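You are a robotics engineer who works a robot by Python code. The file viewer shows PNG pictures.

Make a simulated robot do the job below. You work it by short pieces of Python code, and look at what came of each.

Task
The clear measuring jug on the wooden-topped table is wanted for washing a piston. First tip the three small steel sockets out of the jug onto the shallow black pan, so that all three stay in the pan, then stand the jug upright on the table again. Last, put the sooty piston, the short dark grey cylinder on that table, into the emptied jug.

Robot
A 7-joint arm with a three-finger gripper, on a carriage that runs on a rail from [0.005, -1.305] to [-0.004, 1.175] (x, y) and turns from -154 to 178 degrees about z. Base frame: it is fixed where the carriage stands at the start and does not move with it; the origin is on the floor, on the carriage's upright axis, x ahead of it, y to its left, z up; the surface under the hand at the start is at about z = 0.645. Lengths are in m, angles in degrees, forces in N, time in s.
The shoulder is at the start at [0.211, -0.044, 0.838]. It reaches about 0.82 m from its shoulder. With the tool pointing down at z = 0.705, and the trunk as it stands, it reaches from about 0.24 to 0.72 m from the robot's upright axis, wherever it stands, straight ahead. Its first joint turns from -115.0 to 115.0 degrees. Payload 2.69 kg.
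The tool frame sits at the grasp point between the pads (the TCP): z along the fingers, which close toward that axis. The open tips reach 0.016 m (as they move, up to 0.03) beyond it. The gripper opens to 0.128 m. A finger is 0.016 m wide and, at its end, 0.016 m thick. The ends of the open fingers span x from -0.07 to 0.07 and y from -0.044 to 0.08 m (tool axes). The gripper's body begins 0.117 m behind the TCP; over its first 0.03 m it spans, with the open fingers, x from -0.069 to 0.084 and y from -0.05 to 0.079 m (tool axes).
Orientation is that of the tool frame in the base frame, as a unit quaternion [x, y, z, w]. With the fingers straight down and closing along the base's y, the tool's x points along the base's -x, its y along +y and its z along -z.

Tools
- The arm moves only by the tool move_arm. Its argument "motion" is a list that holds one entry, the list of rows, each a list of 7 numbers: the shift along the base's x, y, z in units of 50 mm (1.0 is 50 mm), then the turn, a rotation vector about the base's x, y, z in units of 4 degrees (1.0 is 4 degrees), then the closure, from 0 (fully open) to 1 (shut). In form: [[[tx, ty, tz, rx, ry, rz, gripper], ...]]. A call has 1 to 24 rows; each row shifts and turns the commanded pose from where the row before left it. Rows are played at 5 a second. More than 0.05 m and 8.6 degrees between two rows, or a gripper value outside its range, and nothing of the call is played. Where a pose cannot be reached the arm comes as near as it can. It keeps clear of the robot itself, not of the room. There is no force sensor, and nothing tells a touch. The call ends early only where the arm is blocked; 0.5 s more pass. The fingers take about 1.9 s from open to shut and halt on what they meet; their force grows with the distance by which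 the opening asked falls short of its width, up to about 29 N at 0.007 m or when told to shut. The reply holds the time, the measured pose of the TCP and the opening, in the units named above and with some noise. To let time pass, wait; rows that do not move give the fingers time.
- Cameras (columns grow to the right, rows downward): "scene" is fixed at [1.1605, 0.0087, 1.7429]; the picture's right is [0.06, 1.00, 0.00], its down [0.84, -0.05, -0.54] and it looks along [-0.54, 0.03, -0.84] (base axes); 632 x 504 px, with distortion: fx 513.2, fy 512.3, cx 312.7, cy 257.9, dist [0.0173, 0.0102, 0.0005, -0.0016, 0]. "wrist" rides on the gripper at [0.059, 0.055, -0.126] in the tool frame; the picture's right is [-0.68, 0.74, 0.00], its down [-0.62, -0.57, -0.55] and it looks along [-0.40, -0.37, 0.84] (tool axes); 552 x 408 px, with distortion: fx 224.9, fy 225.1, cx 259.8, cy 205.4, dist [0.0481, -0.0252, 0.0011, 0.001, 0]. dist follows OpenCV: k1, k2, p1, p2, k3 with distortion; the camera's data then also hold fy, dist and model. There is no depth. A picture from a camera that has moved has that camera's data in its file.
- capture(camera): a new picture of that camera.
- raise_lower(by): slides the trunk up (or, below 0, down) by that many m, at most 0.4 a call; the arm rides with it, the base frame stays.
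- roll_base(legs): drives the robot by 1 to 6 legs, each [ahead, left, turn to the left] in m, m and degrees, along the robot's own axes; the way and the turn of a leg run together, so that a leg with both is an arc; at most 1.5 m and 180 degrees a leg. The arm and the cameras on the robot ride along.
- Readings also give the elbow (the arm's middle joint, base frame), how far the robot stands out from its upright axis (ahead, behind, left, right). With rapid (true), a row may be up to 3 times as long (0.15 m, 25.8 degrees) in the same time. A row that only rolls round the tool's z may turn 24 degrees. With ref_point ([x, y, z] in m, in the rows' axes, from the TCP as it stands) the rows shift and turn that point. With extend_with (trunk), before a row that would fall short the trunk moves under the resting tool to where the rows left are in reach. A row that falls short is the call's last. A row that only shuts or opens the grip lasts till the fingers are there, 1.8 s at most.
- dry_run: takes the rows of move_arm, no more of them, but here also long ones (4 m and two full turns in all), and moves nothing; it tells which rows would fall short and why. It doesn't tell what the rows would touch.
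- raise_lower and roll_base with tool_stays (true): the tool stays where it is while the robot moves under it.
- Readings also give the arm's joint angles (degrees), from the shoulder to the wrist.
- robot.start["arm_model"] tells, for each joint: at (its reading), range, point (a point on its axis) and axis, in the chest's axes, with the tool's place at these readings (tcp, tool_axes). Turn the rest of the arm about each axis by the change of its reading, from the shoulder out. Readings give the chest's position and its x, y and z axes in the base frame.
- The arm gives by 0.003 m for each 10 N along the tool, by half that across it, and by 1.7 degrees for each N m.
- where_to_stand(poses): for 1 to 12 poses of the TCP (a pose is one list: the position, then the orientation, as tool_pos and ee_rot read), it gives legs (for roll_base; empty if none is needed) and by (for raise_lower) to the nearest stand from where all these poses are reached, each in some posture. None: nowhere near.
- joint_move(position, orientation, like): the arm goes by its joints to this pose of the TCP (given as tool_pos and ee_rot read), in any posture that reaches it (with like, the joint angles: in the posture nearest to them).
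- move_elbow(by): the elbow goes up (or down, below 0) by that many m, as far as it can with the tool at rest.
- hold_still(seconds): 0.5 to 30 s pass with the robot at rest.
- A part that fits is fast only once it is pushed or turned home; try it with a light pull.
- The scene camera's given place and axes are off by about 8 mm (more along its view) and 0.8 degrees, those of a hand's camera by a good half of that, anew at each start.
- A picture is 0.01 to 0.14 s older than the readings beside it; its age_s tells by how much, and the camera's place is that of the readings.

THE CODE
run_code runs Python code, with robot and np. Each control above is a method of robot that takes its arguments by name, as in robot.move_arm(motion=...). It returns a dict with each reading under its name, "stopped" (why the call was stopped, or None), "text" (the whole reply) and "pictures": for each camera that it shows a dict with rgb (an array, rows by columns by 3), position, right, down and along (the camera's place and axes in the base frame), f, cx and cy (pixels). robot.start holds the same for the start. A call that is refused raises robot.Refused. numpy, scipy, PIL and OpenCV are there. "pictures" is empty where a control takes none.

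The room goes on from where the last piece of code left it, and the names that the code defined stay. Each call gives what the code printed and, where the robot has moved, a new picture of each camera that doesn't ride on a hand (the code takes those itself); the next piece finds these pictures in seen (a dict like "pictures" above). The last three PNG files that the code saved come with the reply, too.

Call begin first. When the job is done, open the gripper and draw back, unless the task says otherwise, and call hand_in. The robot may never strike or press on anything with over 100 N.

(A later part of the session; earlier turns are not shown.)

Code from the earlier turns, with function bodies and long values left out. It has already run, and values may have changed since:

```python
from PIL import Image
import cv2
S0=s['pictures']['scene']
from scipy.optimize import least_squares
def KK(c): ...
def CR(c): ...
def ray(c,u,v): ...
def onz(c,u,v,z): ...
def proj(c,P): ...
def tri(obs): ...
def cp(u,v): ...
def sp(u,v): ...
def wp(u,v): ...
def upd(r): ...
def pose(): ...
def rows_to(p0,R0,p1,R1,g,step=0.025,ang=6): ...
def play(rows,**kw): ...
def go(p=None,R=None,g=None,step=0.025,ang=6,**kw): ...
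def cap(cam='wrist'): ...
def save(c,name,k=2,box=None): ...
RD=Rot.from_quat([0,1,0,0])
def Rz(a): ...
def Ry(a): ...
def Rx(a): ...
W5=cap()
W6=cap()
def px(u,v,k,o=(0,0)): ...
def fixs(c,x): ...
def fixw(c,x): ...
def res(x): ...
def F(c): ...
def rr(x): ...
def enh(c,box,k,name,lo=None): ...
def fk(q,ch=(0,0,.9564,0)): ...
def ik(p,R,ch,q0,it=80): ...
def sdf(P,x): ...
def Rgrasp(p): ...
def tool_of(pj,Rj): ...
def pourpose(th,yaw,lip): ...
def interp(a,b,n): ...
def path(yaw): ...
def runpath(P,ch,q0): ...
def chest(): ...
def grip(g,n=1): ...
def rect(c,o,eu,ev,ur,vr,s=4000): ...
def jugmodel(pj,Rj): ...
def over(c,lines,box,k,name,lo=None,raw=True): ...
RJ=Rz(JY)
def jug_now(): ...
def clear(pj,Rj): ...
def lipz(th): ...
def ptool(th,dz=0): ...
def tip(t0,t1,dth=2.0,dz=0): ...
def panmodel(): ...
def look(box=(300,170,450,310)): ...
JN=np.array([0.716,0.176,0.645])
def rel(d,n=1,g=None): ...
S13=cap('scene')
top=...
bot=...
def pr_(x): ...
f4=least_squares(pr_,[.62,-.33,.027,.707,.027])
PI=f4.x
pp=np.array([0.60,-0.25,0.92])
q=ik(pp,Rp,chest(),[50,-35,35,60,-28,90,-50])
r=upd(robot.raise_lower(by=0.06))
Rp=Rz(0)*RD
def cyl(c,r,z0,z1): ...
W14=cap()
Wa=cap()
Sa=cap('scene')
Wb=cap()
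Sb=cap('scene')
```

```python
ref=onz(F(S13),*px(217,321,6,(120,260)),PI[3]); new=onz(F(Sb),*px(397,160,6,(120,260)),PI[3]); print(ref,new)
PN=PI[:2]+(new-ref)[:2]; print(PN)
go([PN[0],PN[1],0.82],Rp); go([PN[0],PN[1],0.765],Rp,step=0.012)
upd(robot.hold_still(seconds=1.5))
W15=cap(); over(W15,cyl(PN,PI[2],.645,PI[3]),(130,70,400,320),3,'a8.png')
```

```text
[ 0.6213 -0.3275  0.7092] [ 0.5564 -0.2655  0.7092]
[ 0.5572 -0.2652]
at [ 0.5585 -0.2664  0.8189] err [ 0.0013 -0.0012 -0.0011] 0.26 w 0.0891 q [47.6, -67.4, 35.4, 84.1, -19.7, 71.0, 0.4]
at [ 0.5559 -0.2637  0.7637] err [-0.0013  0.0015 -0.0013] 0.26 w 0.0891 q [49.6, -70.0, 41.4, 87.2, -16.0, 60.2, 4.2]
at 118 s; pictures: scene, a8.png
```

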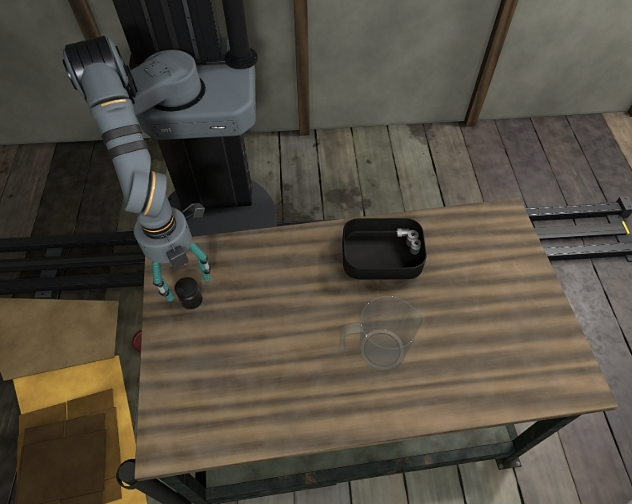

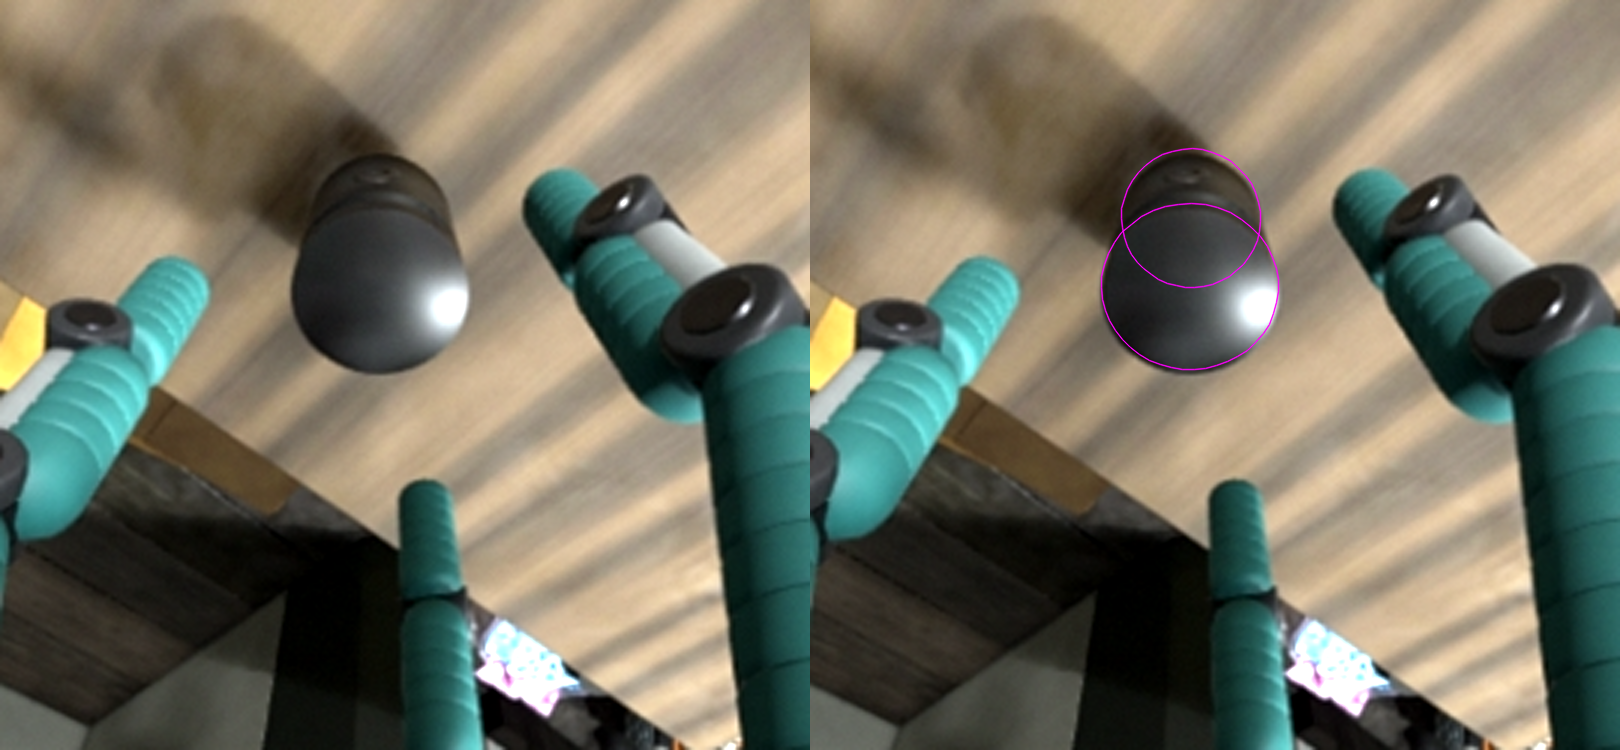

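```python
PN=PN+[0.001,-0.001]
go([PN[0],PN[1],0.711],Rp,step=0.008)
W16=cap(); over(W16,cyl(PN,PI[2],.645,PI[3]),(130,70,400,320),3,'a9.png')
```

```text
at [ 0.5585 -0.2673  0.7112] err [ 0.0003 -0.0011  0.0002] 0.47 w 0.0891 q [53.9, -74.2, 50.1, 85.0, -13.6, 52.3, 7.1]
at 120 s; pictures: scene, a9.png
```

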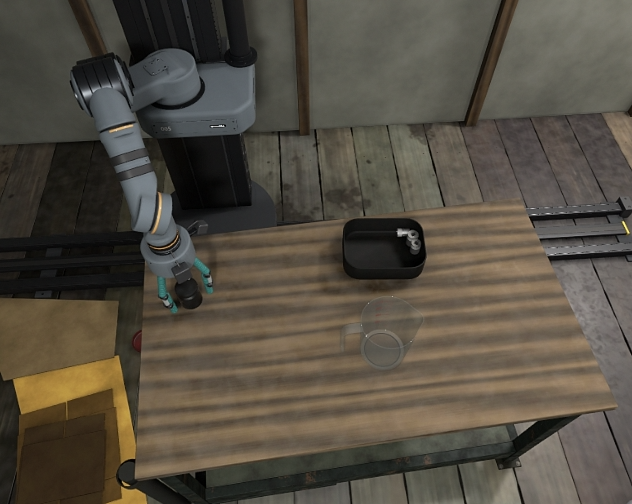

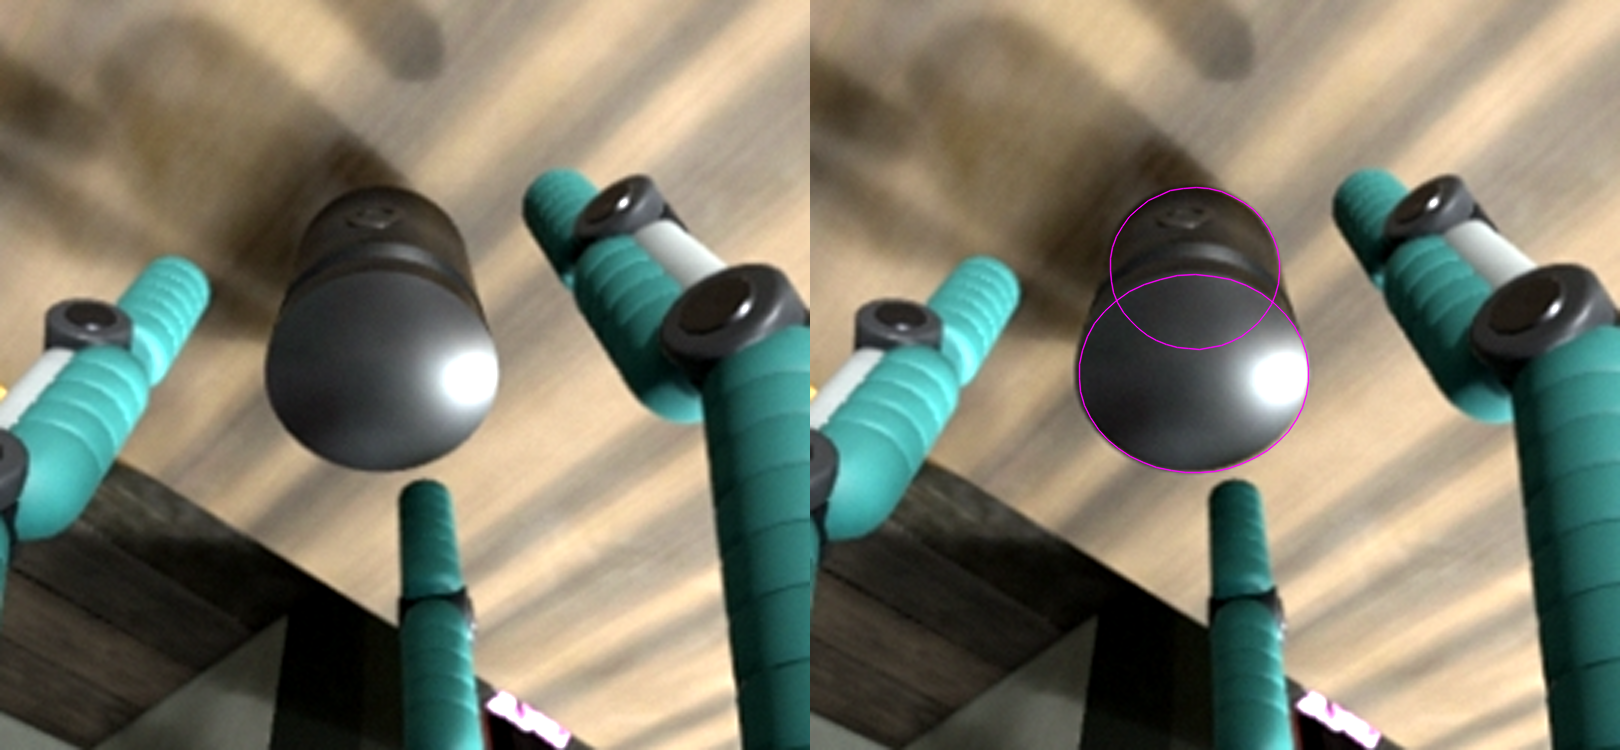

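```python
for g in (0.52,0.62,0.72): print(grip(g,2))
W17=cap(); pP,RP=pose(); print(pP)
rel([0,0,0.03],6); upd(robot.hold_still(seconds=1)); W18=cap()
Image.fromarray(np.hstack([cv2.resize(c['rgb'][90:290,170:370],None,fx=4,fy=4,interpolation=cv2.INTER_CUBIC) for c in (W17,W18)])).save('a10.png')
```

```text
0.0612
0.0534
0.0534
[ 0.5589 -0.2674  0.7127]
at [0.5576, -0.2694, 0.7415] 0.0534
at 125 s; pictures: scene, a10.png
```

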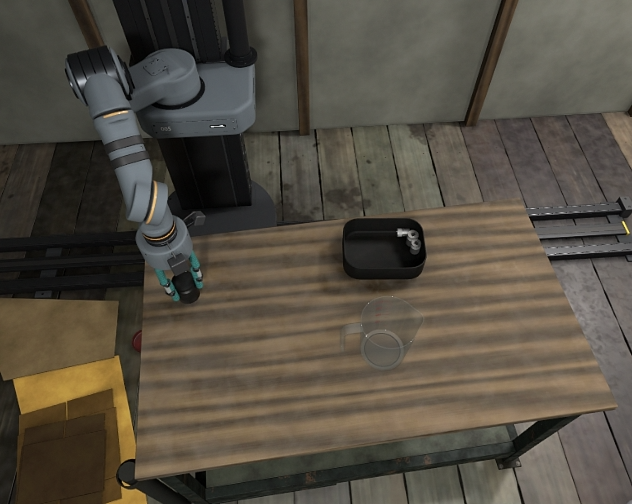

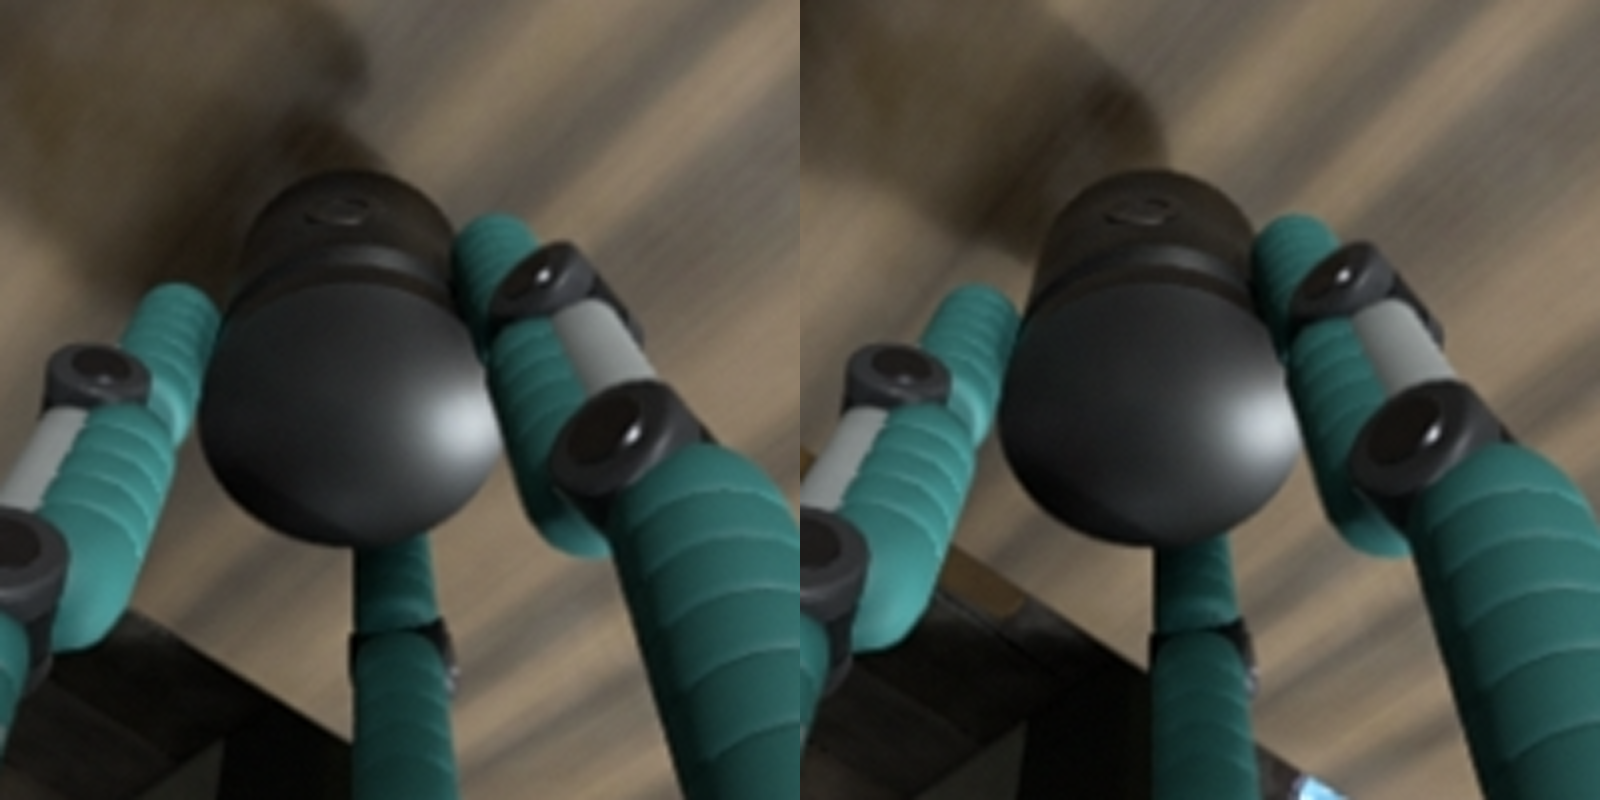

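```python
rel([0,0,0.055],4)
r=upd(robot.raise_lower(by=0.09))
r=upd(robot.roll_base(legs=[[0,0.46,0]])); print(r['text'])
go([JN[0],JN[1],0.885],Rp,step=0.015)
W19=cap(); S19=cap('scene')
over(W19,jugmodel(JN,RJ),(130,50,400,320),3,'a11.png'); over(S19,jugmodel(JN,RJ),(310,250,450,390),6,'b11.png')
```

```text
at [0.5578, -0.2679, 0.7984] 0.0534
t: 130.7
tool_pos: [0.5579, 0.1931, 0.8869]
ee_rot: [0.006, 1.0, 0.001, 0.0]
gripper_width: 0.0534
joint angles: [49.8, -69.5, 38.6, 84.3, -18.1, 67.0, 1.9]
elbow: [0.3546, 0.1205, 1.2644]
trunk travel left (down, up): [-0.678, 0.312]
robot x, y, heading: [-0.0013, 0.1728, 0.2]
stands out: [0.628, 0.219, 1.214, 1.687]
chest position: [0.0005, 0.1723, 1.0619]
chest axes: [[1.0, -0.0011, -0.0001], [0.0011, 1.0, 0.0004], [0.0001, -0.0004, 1.0]]
at [0.7155 0.1772 0.8842] err [-0.0005  0.0012 -0.0008] 0.34 w 0.0534 q [15.3, -20.5, 62.0, 36.9, -29.4, 97.2, -24.2]
at 133 s; pictures: scene, a11.png, b11.png
```

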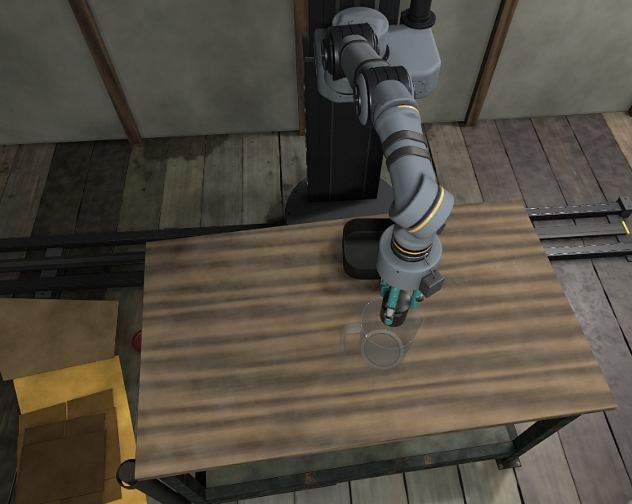

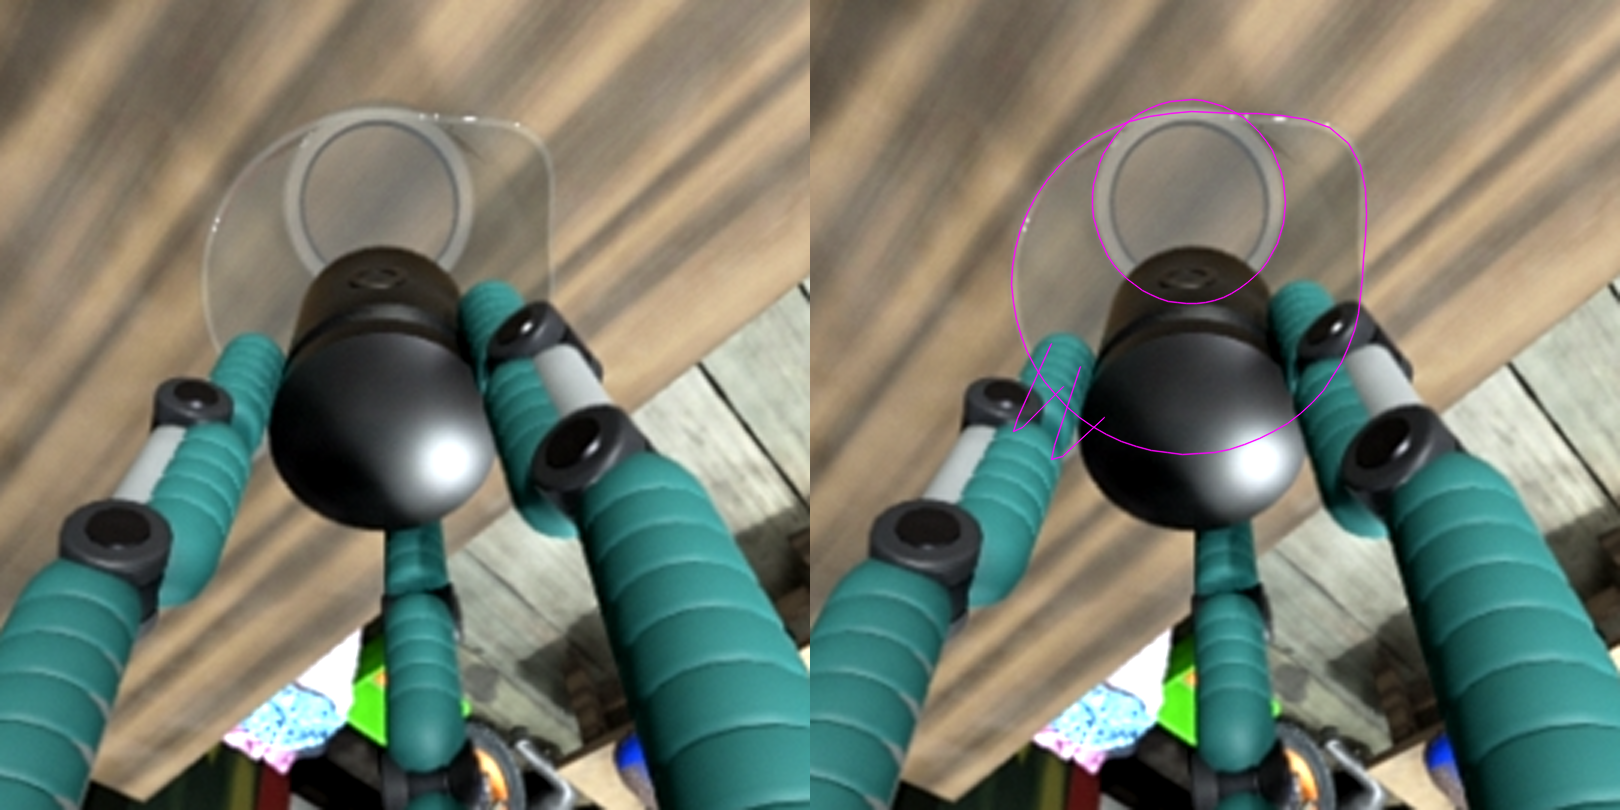

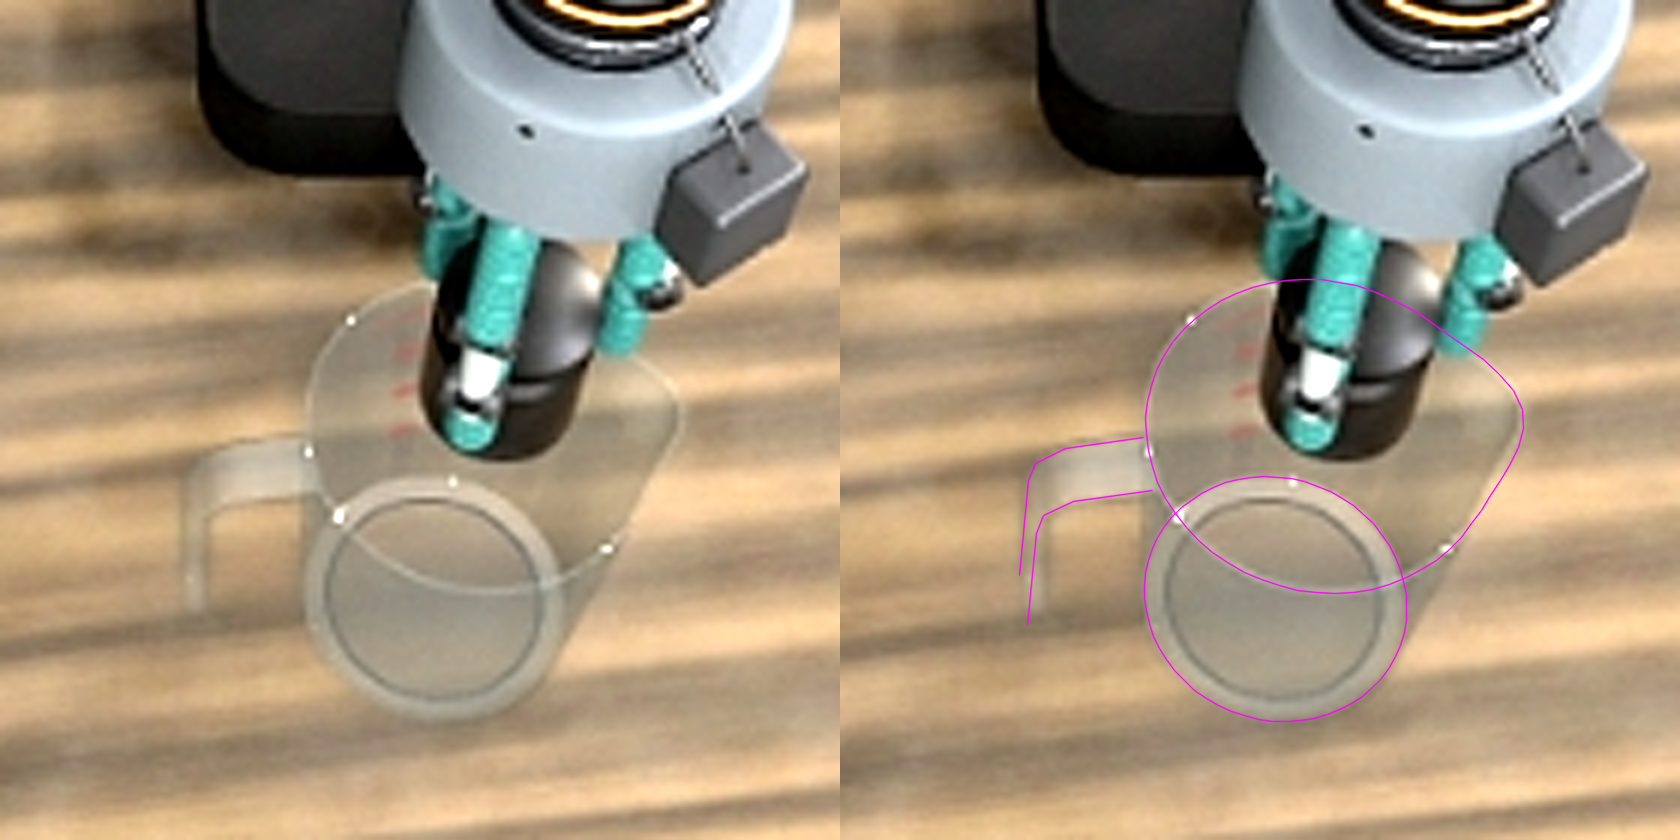

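```python
rel([0,-0.001,-0.085],9); print(pose()[1].as_quat())
rel([0,0,-0.03],6)
W20=cap(); S20=cap('scene')
over(W20,jugmodel(JN,RJ),(130,80,400,350),3,'a12.png'); over(S20,jugmodel(JN,RJ),(320,270,450,390),7,'b12.png')
```

```text
at [0.7165, 0.1761, 0.8001] 0.0534
[0.002 1.    0.001 0.002]
at [0.7164, 0.1775, 0.771] 0.0534
at 137 s; pictures: scene, a12.png, b12.png
```

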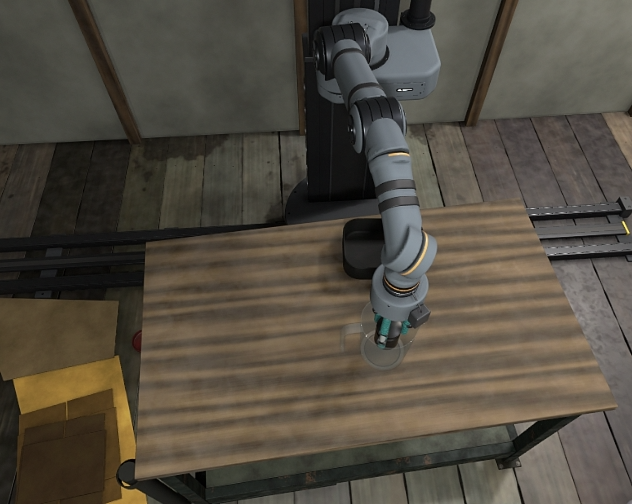

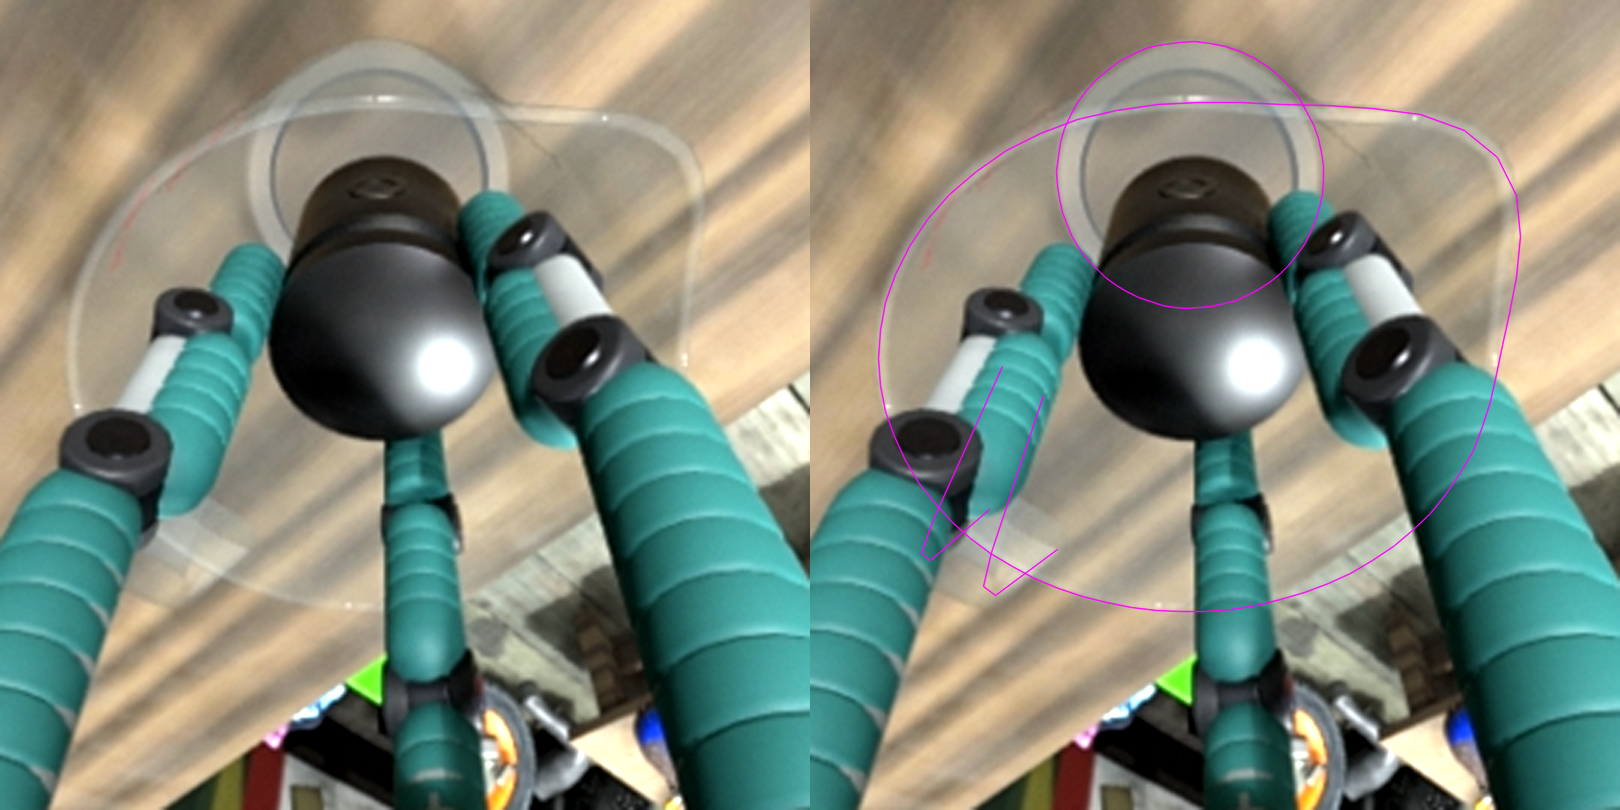

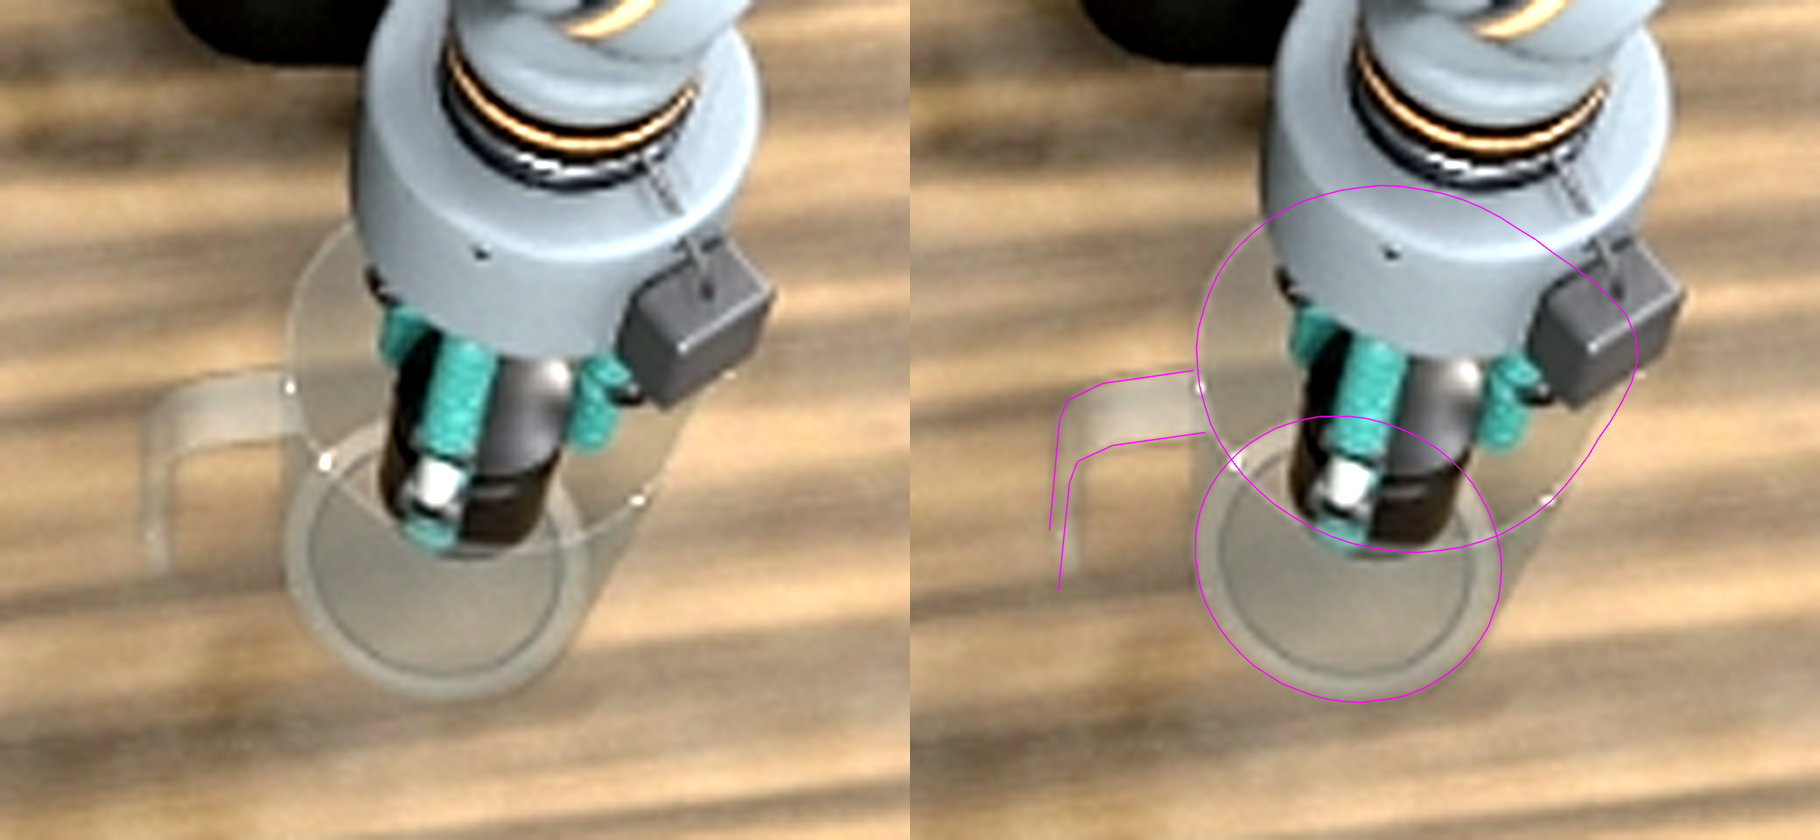

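```python
rel([-0.001,-0.001,-0.02],4); rel([0,0,-0.015],4); rel([0,0,-0.010],4); W21=cap(); rel([0,0,-0.006],3)
W22=cap(); S22=cap('scene')
over(W22,jugmodel(JN,RJ),(80,80,450,400),2,'a13.png'); over(S22,jugmodel(JN,RJ),(320,270,450,390),7,'b13.png')
```

```text
at [0.7154, 0.1751, 0.7499] 0.0534
at [0.7152, 0.1758, 0.7349] 0.0534
at [0.7142, 0.1767, 0.7248] 0.0534
at [0.7147, 0.1748, 0.7204] 0.0534
at 142 s; pictures: scene, a13.png, b13.png
```

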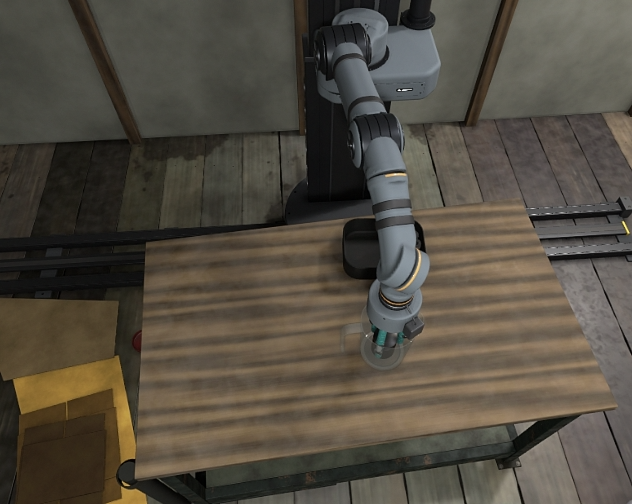

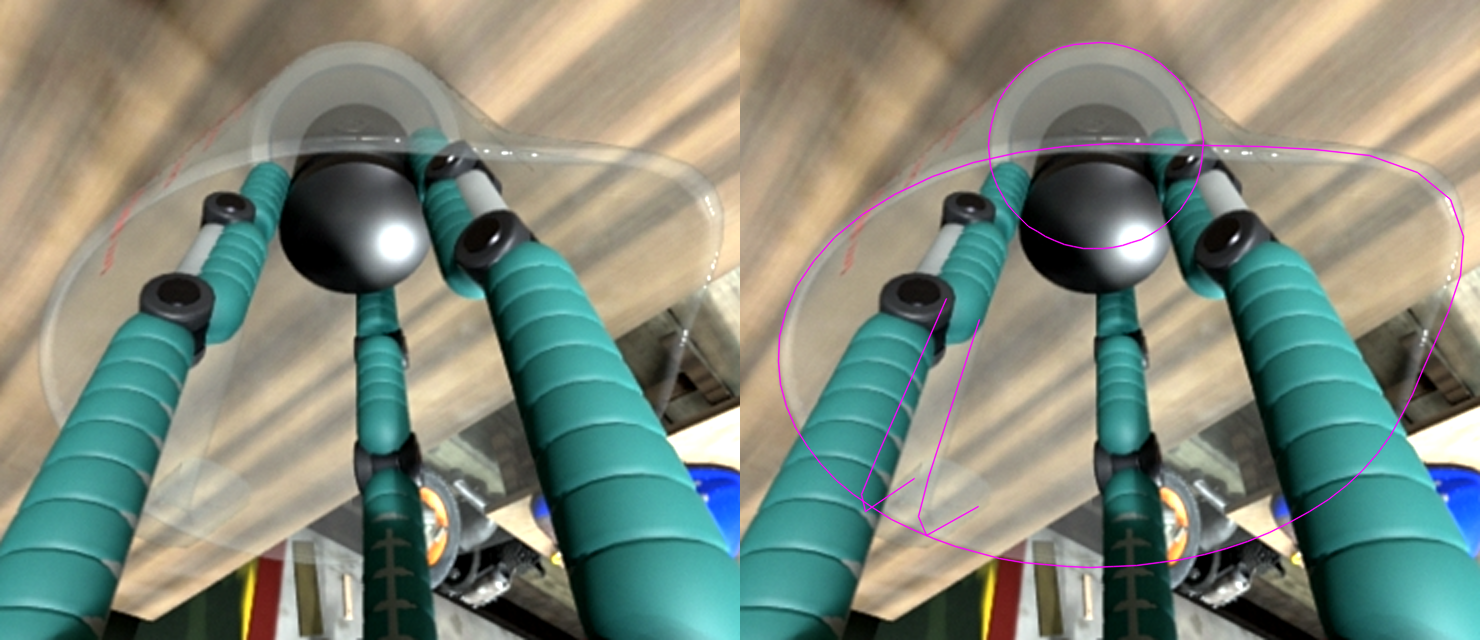

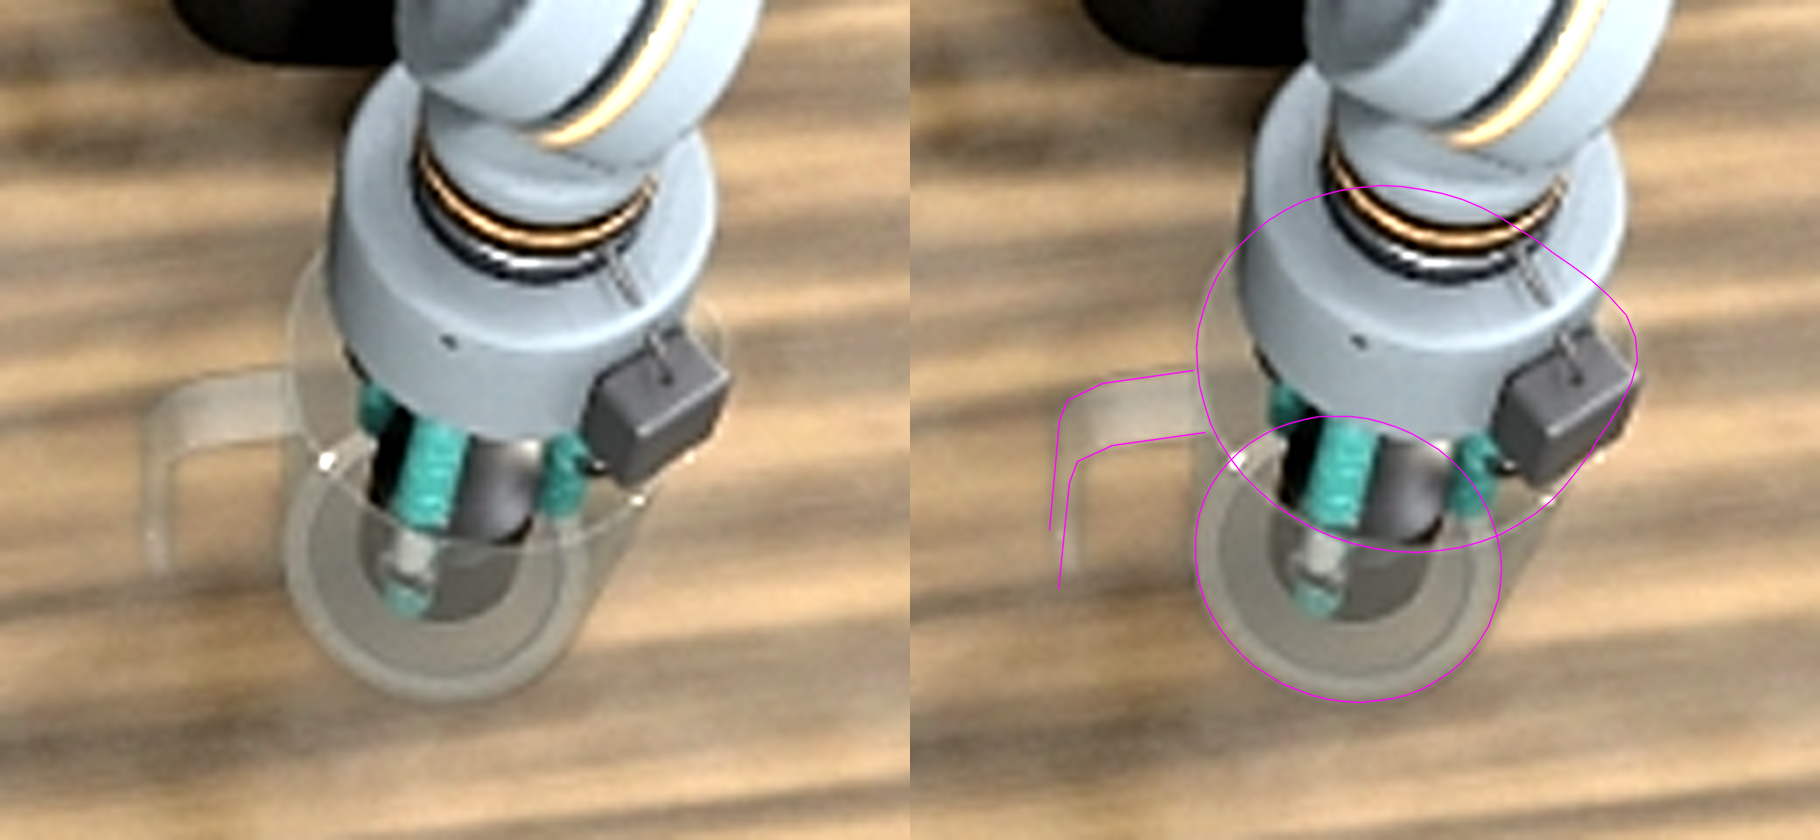

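```python
rel([0,0,-0.0025],2); rel([0,0,-0.002],2)
print(grip(0.555,3)); W23=cap()
rel([0,0,0.012],6); W24=cap(); S24=cap('scene')
Image.fromarray(np.hstack([cv2.resize(c['rgb'][80:380,90:450],None,fx=2.5,fy=2.5,interpolation=cv2.INTER_CUBIC) for c in (W23,W24)])).save('a14.png')
over(S24,jugmodel(JN,RJ),(320,270,450,390),7,'b14.png')
```

```text
at [0.7149, 0.1757, 0.7172] 0.0534
at [0.7151, 0.1758, 0.7167] 0.0534
0.0569
at [0.7145, 0.1754, 0.7277] 0.0569
at 145 s; pictures: scene, a14.png, b14.png
```

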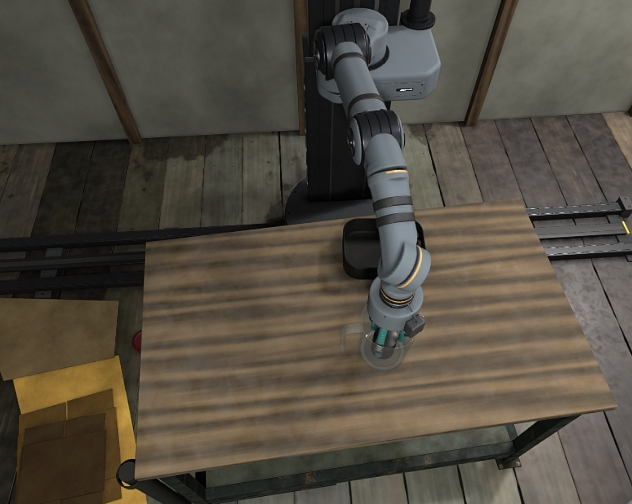

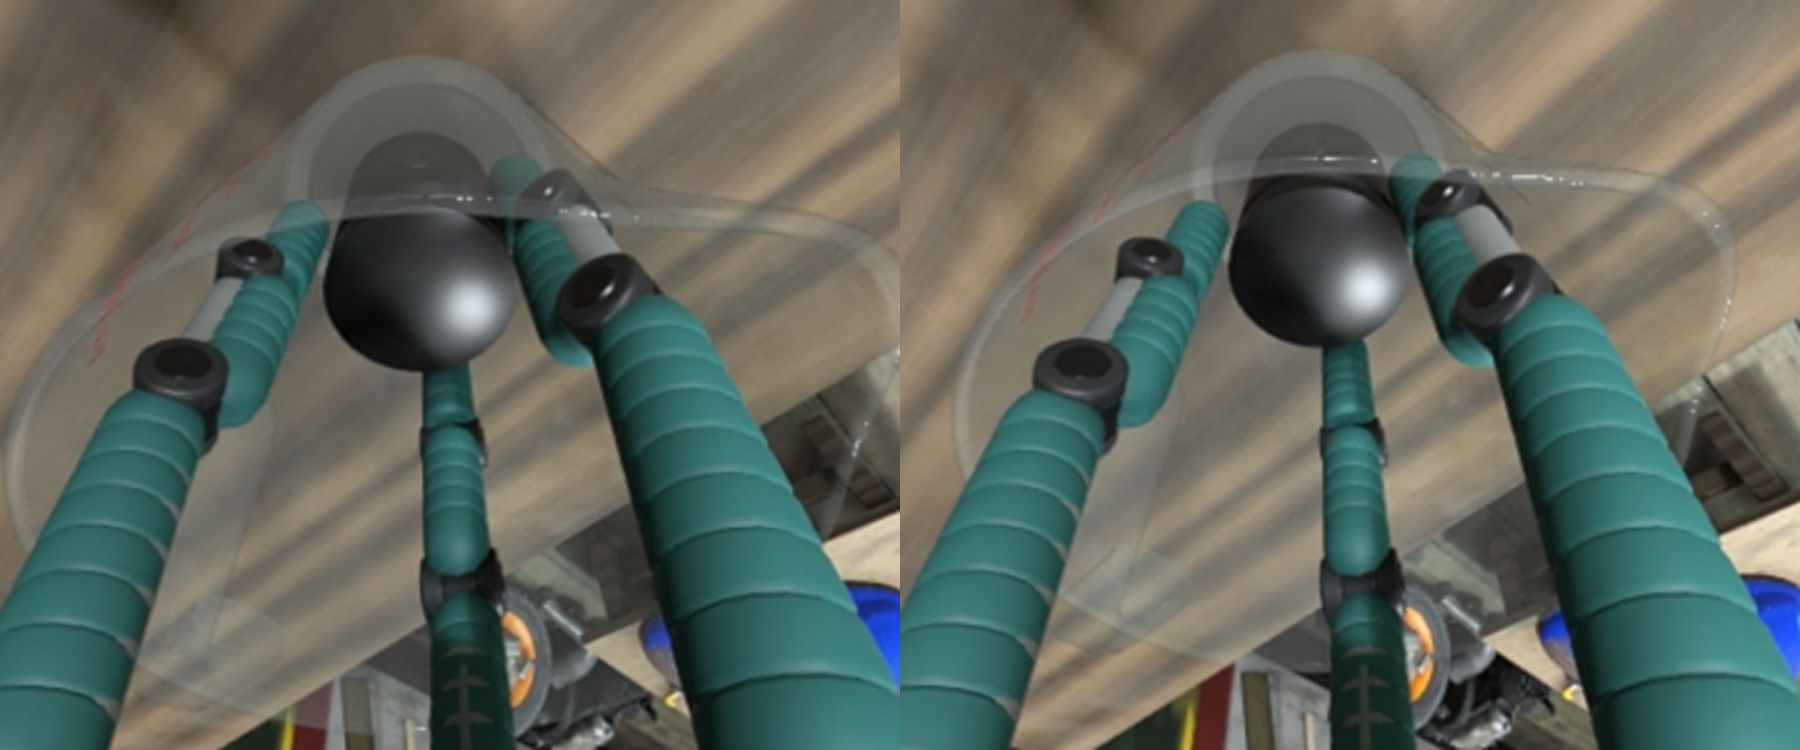

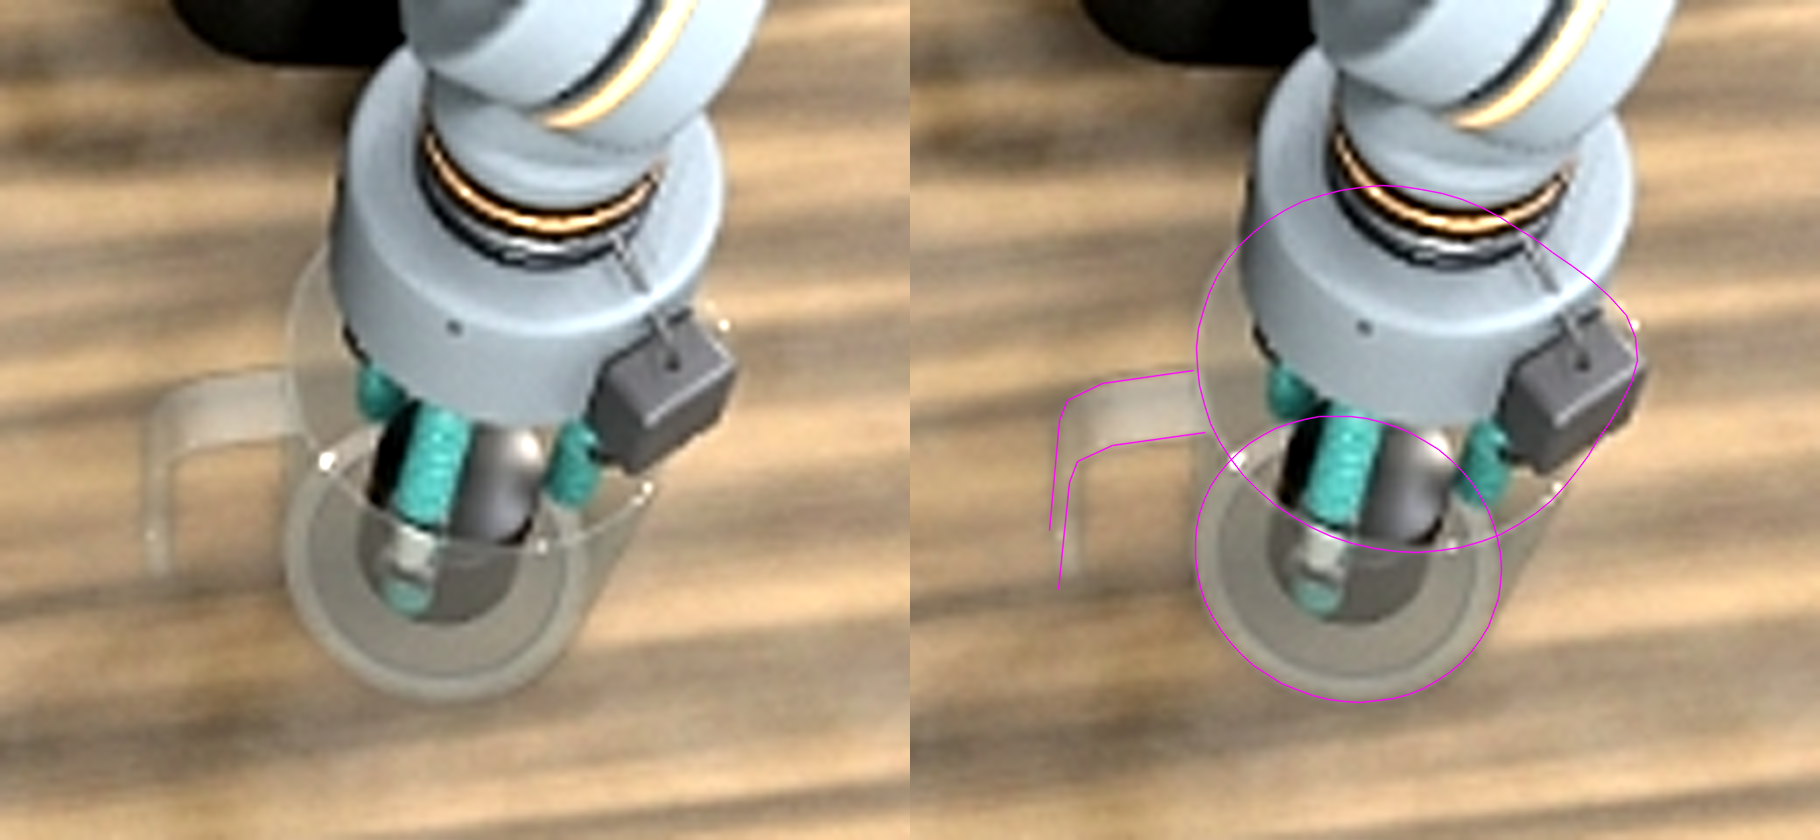

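```python
rel([0,0,0.03],8); rel([0,0,0.115],12)
rel([-0.10,0,0.03],6); print(grip(0.0,1))
rel([-0.16,-0.03,0.0],8)
Wf=cap(); save(Wf,'wf.png',2)
rel([0.04,-0.25,0.05],10); upd(robot.hold_still(seconds=3))
Sf=cap('scene'); over(Sf,jugmodel(JN,RJ)+panmodel(),(320,200,450,390),6,'sf.png')
```

```text
at [0.7154, 0.176, 0.7572] 0.057
at [0.7153, 0.1761, 0.8729] 0.0566
at [0.6159, 0.1748, 0.9021] 0.0566
0.1277
at [0.454, 0.1439, 0.9033] 0.1277
at [0.4951, -0.1037, 0.9506] 0.1277
at 161 s; pictures: scene, wf.png, sf.png
```

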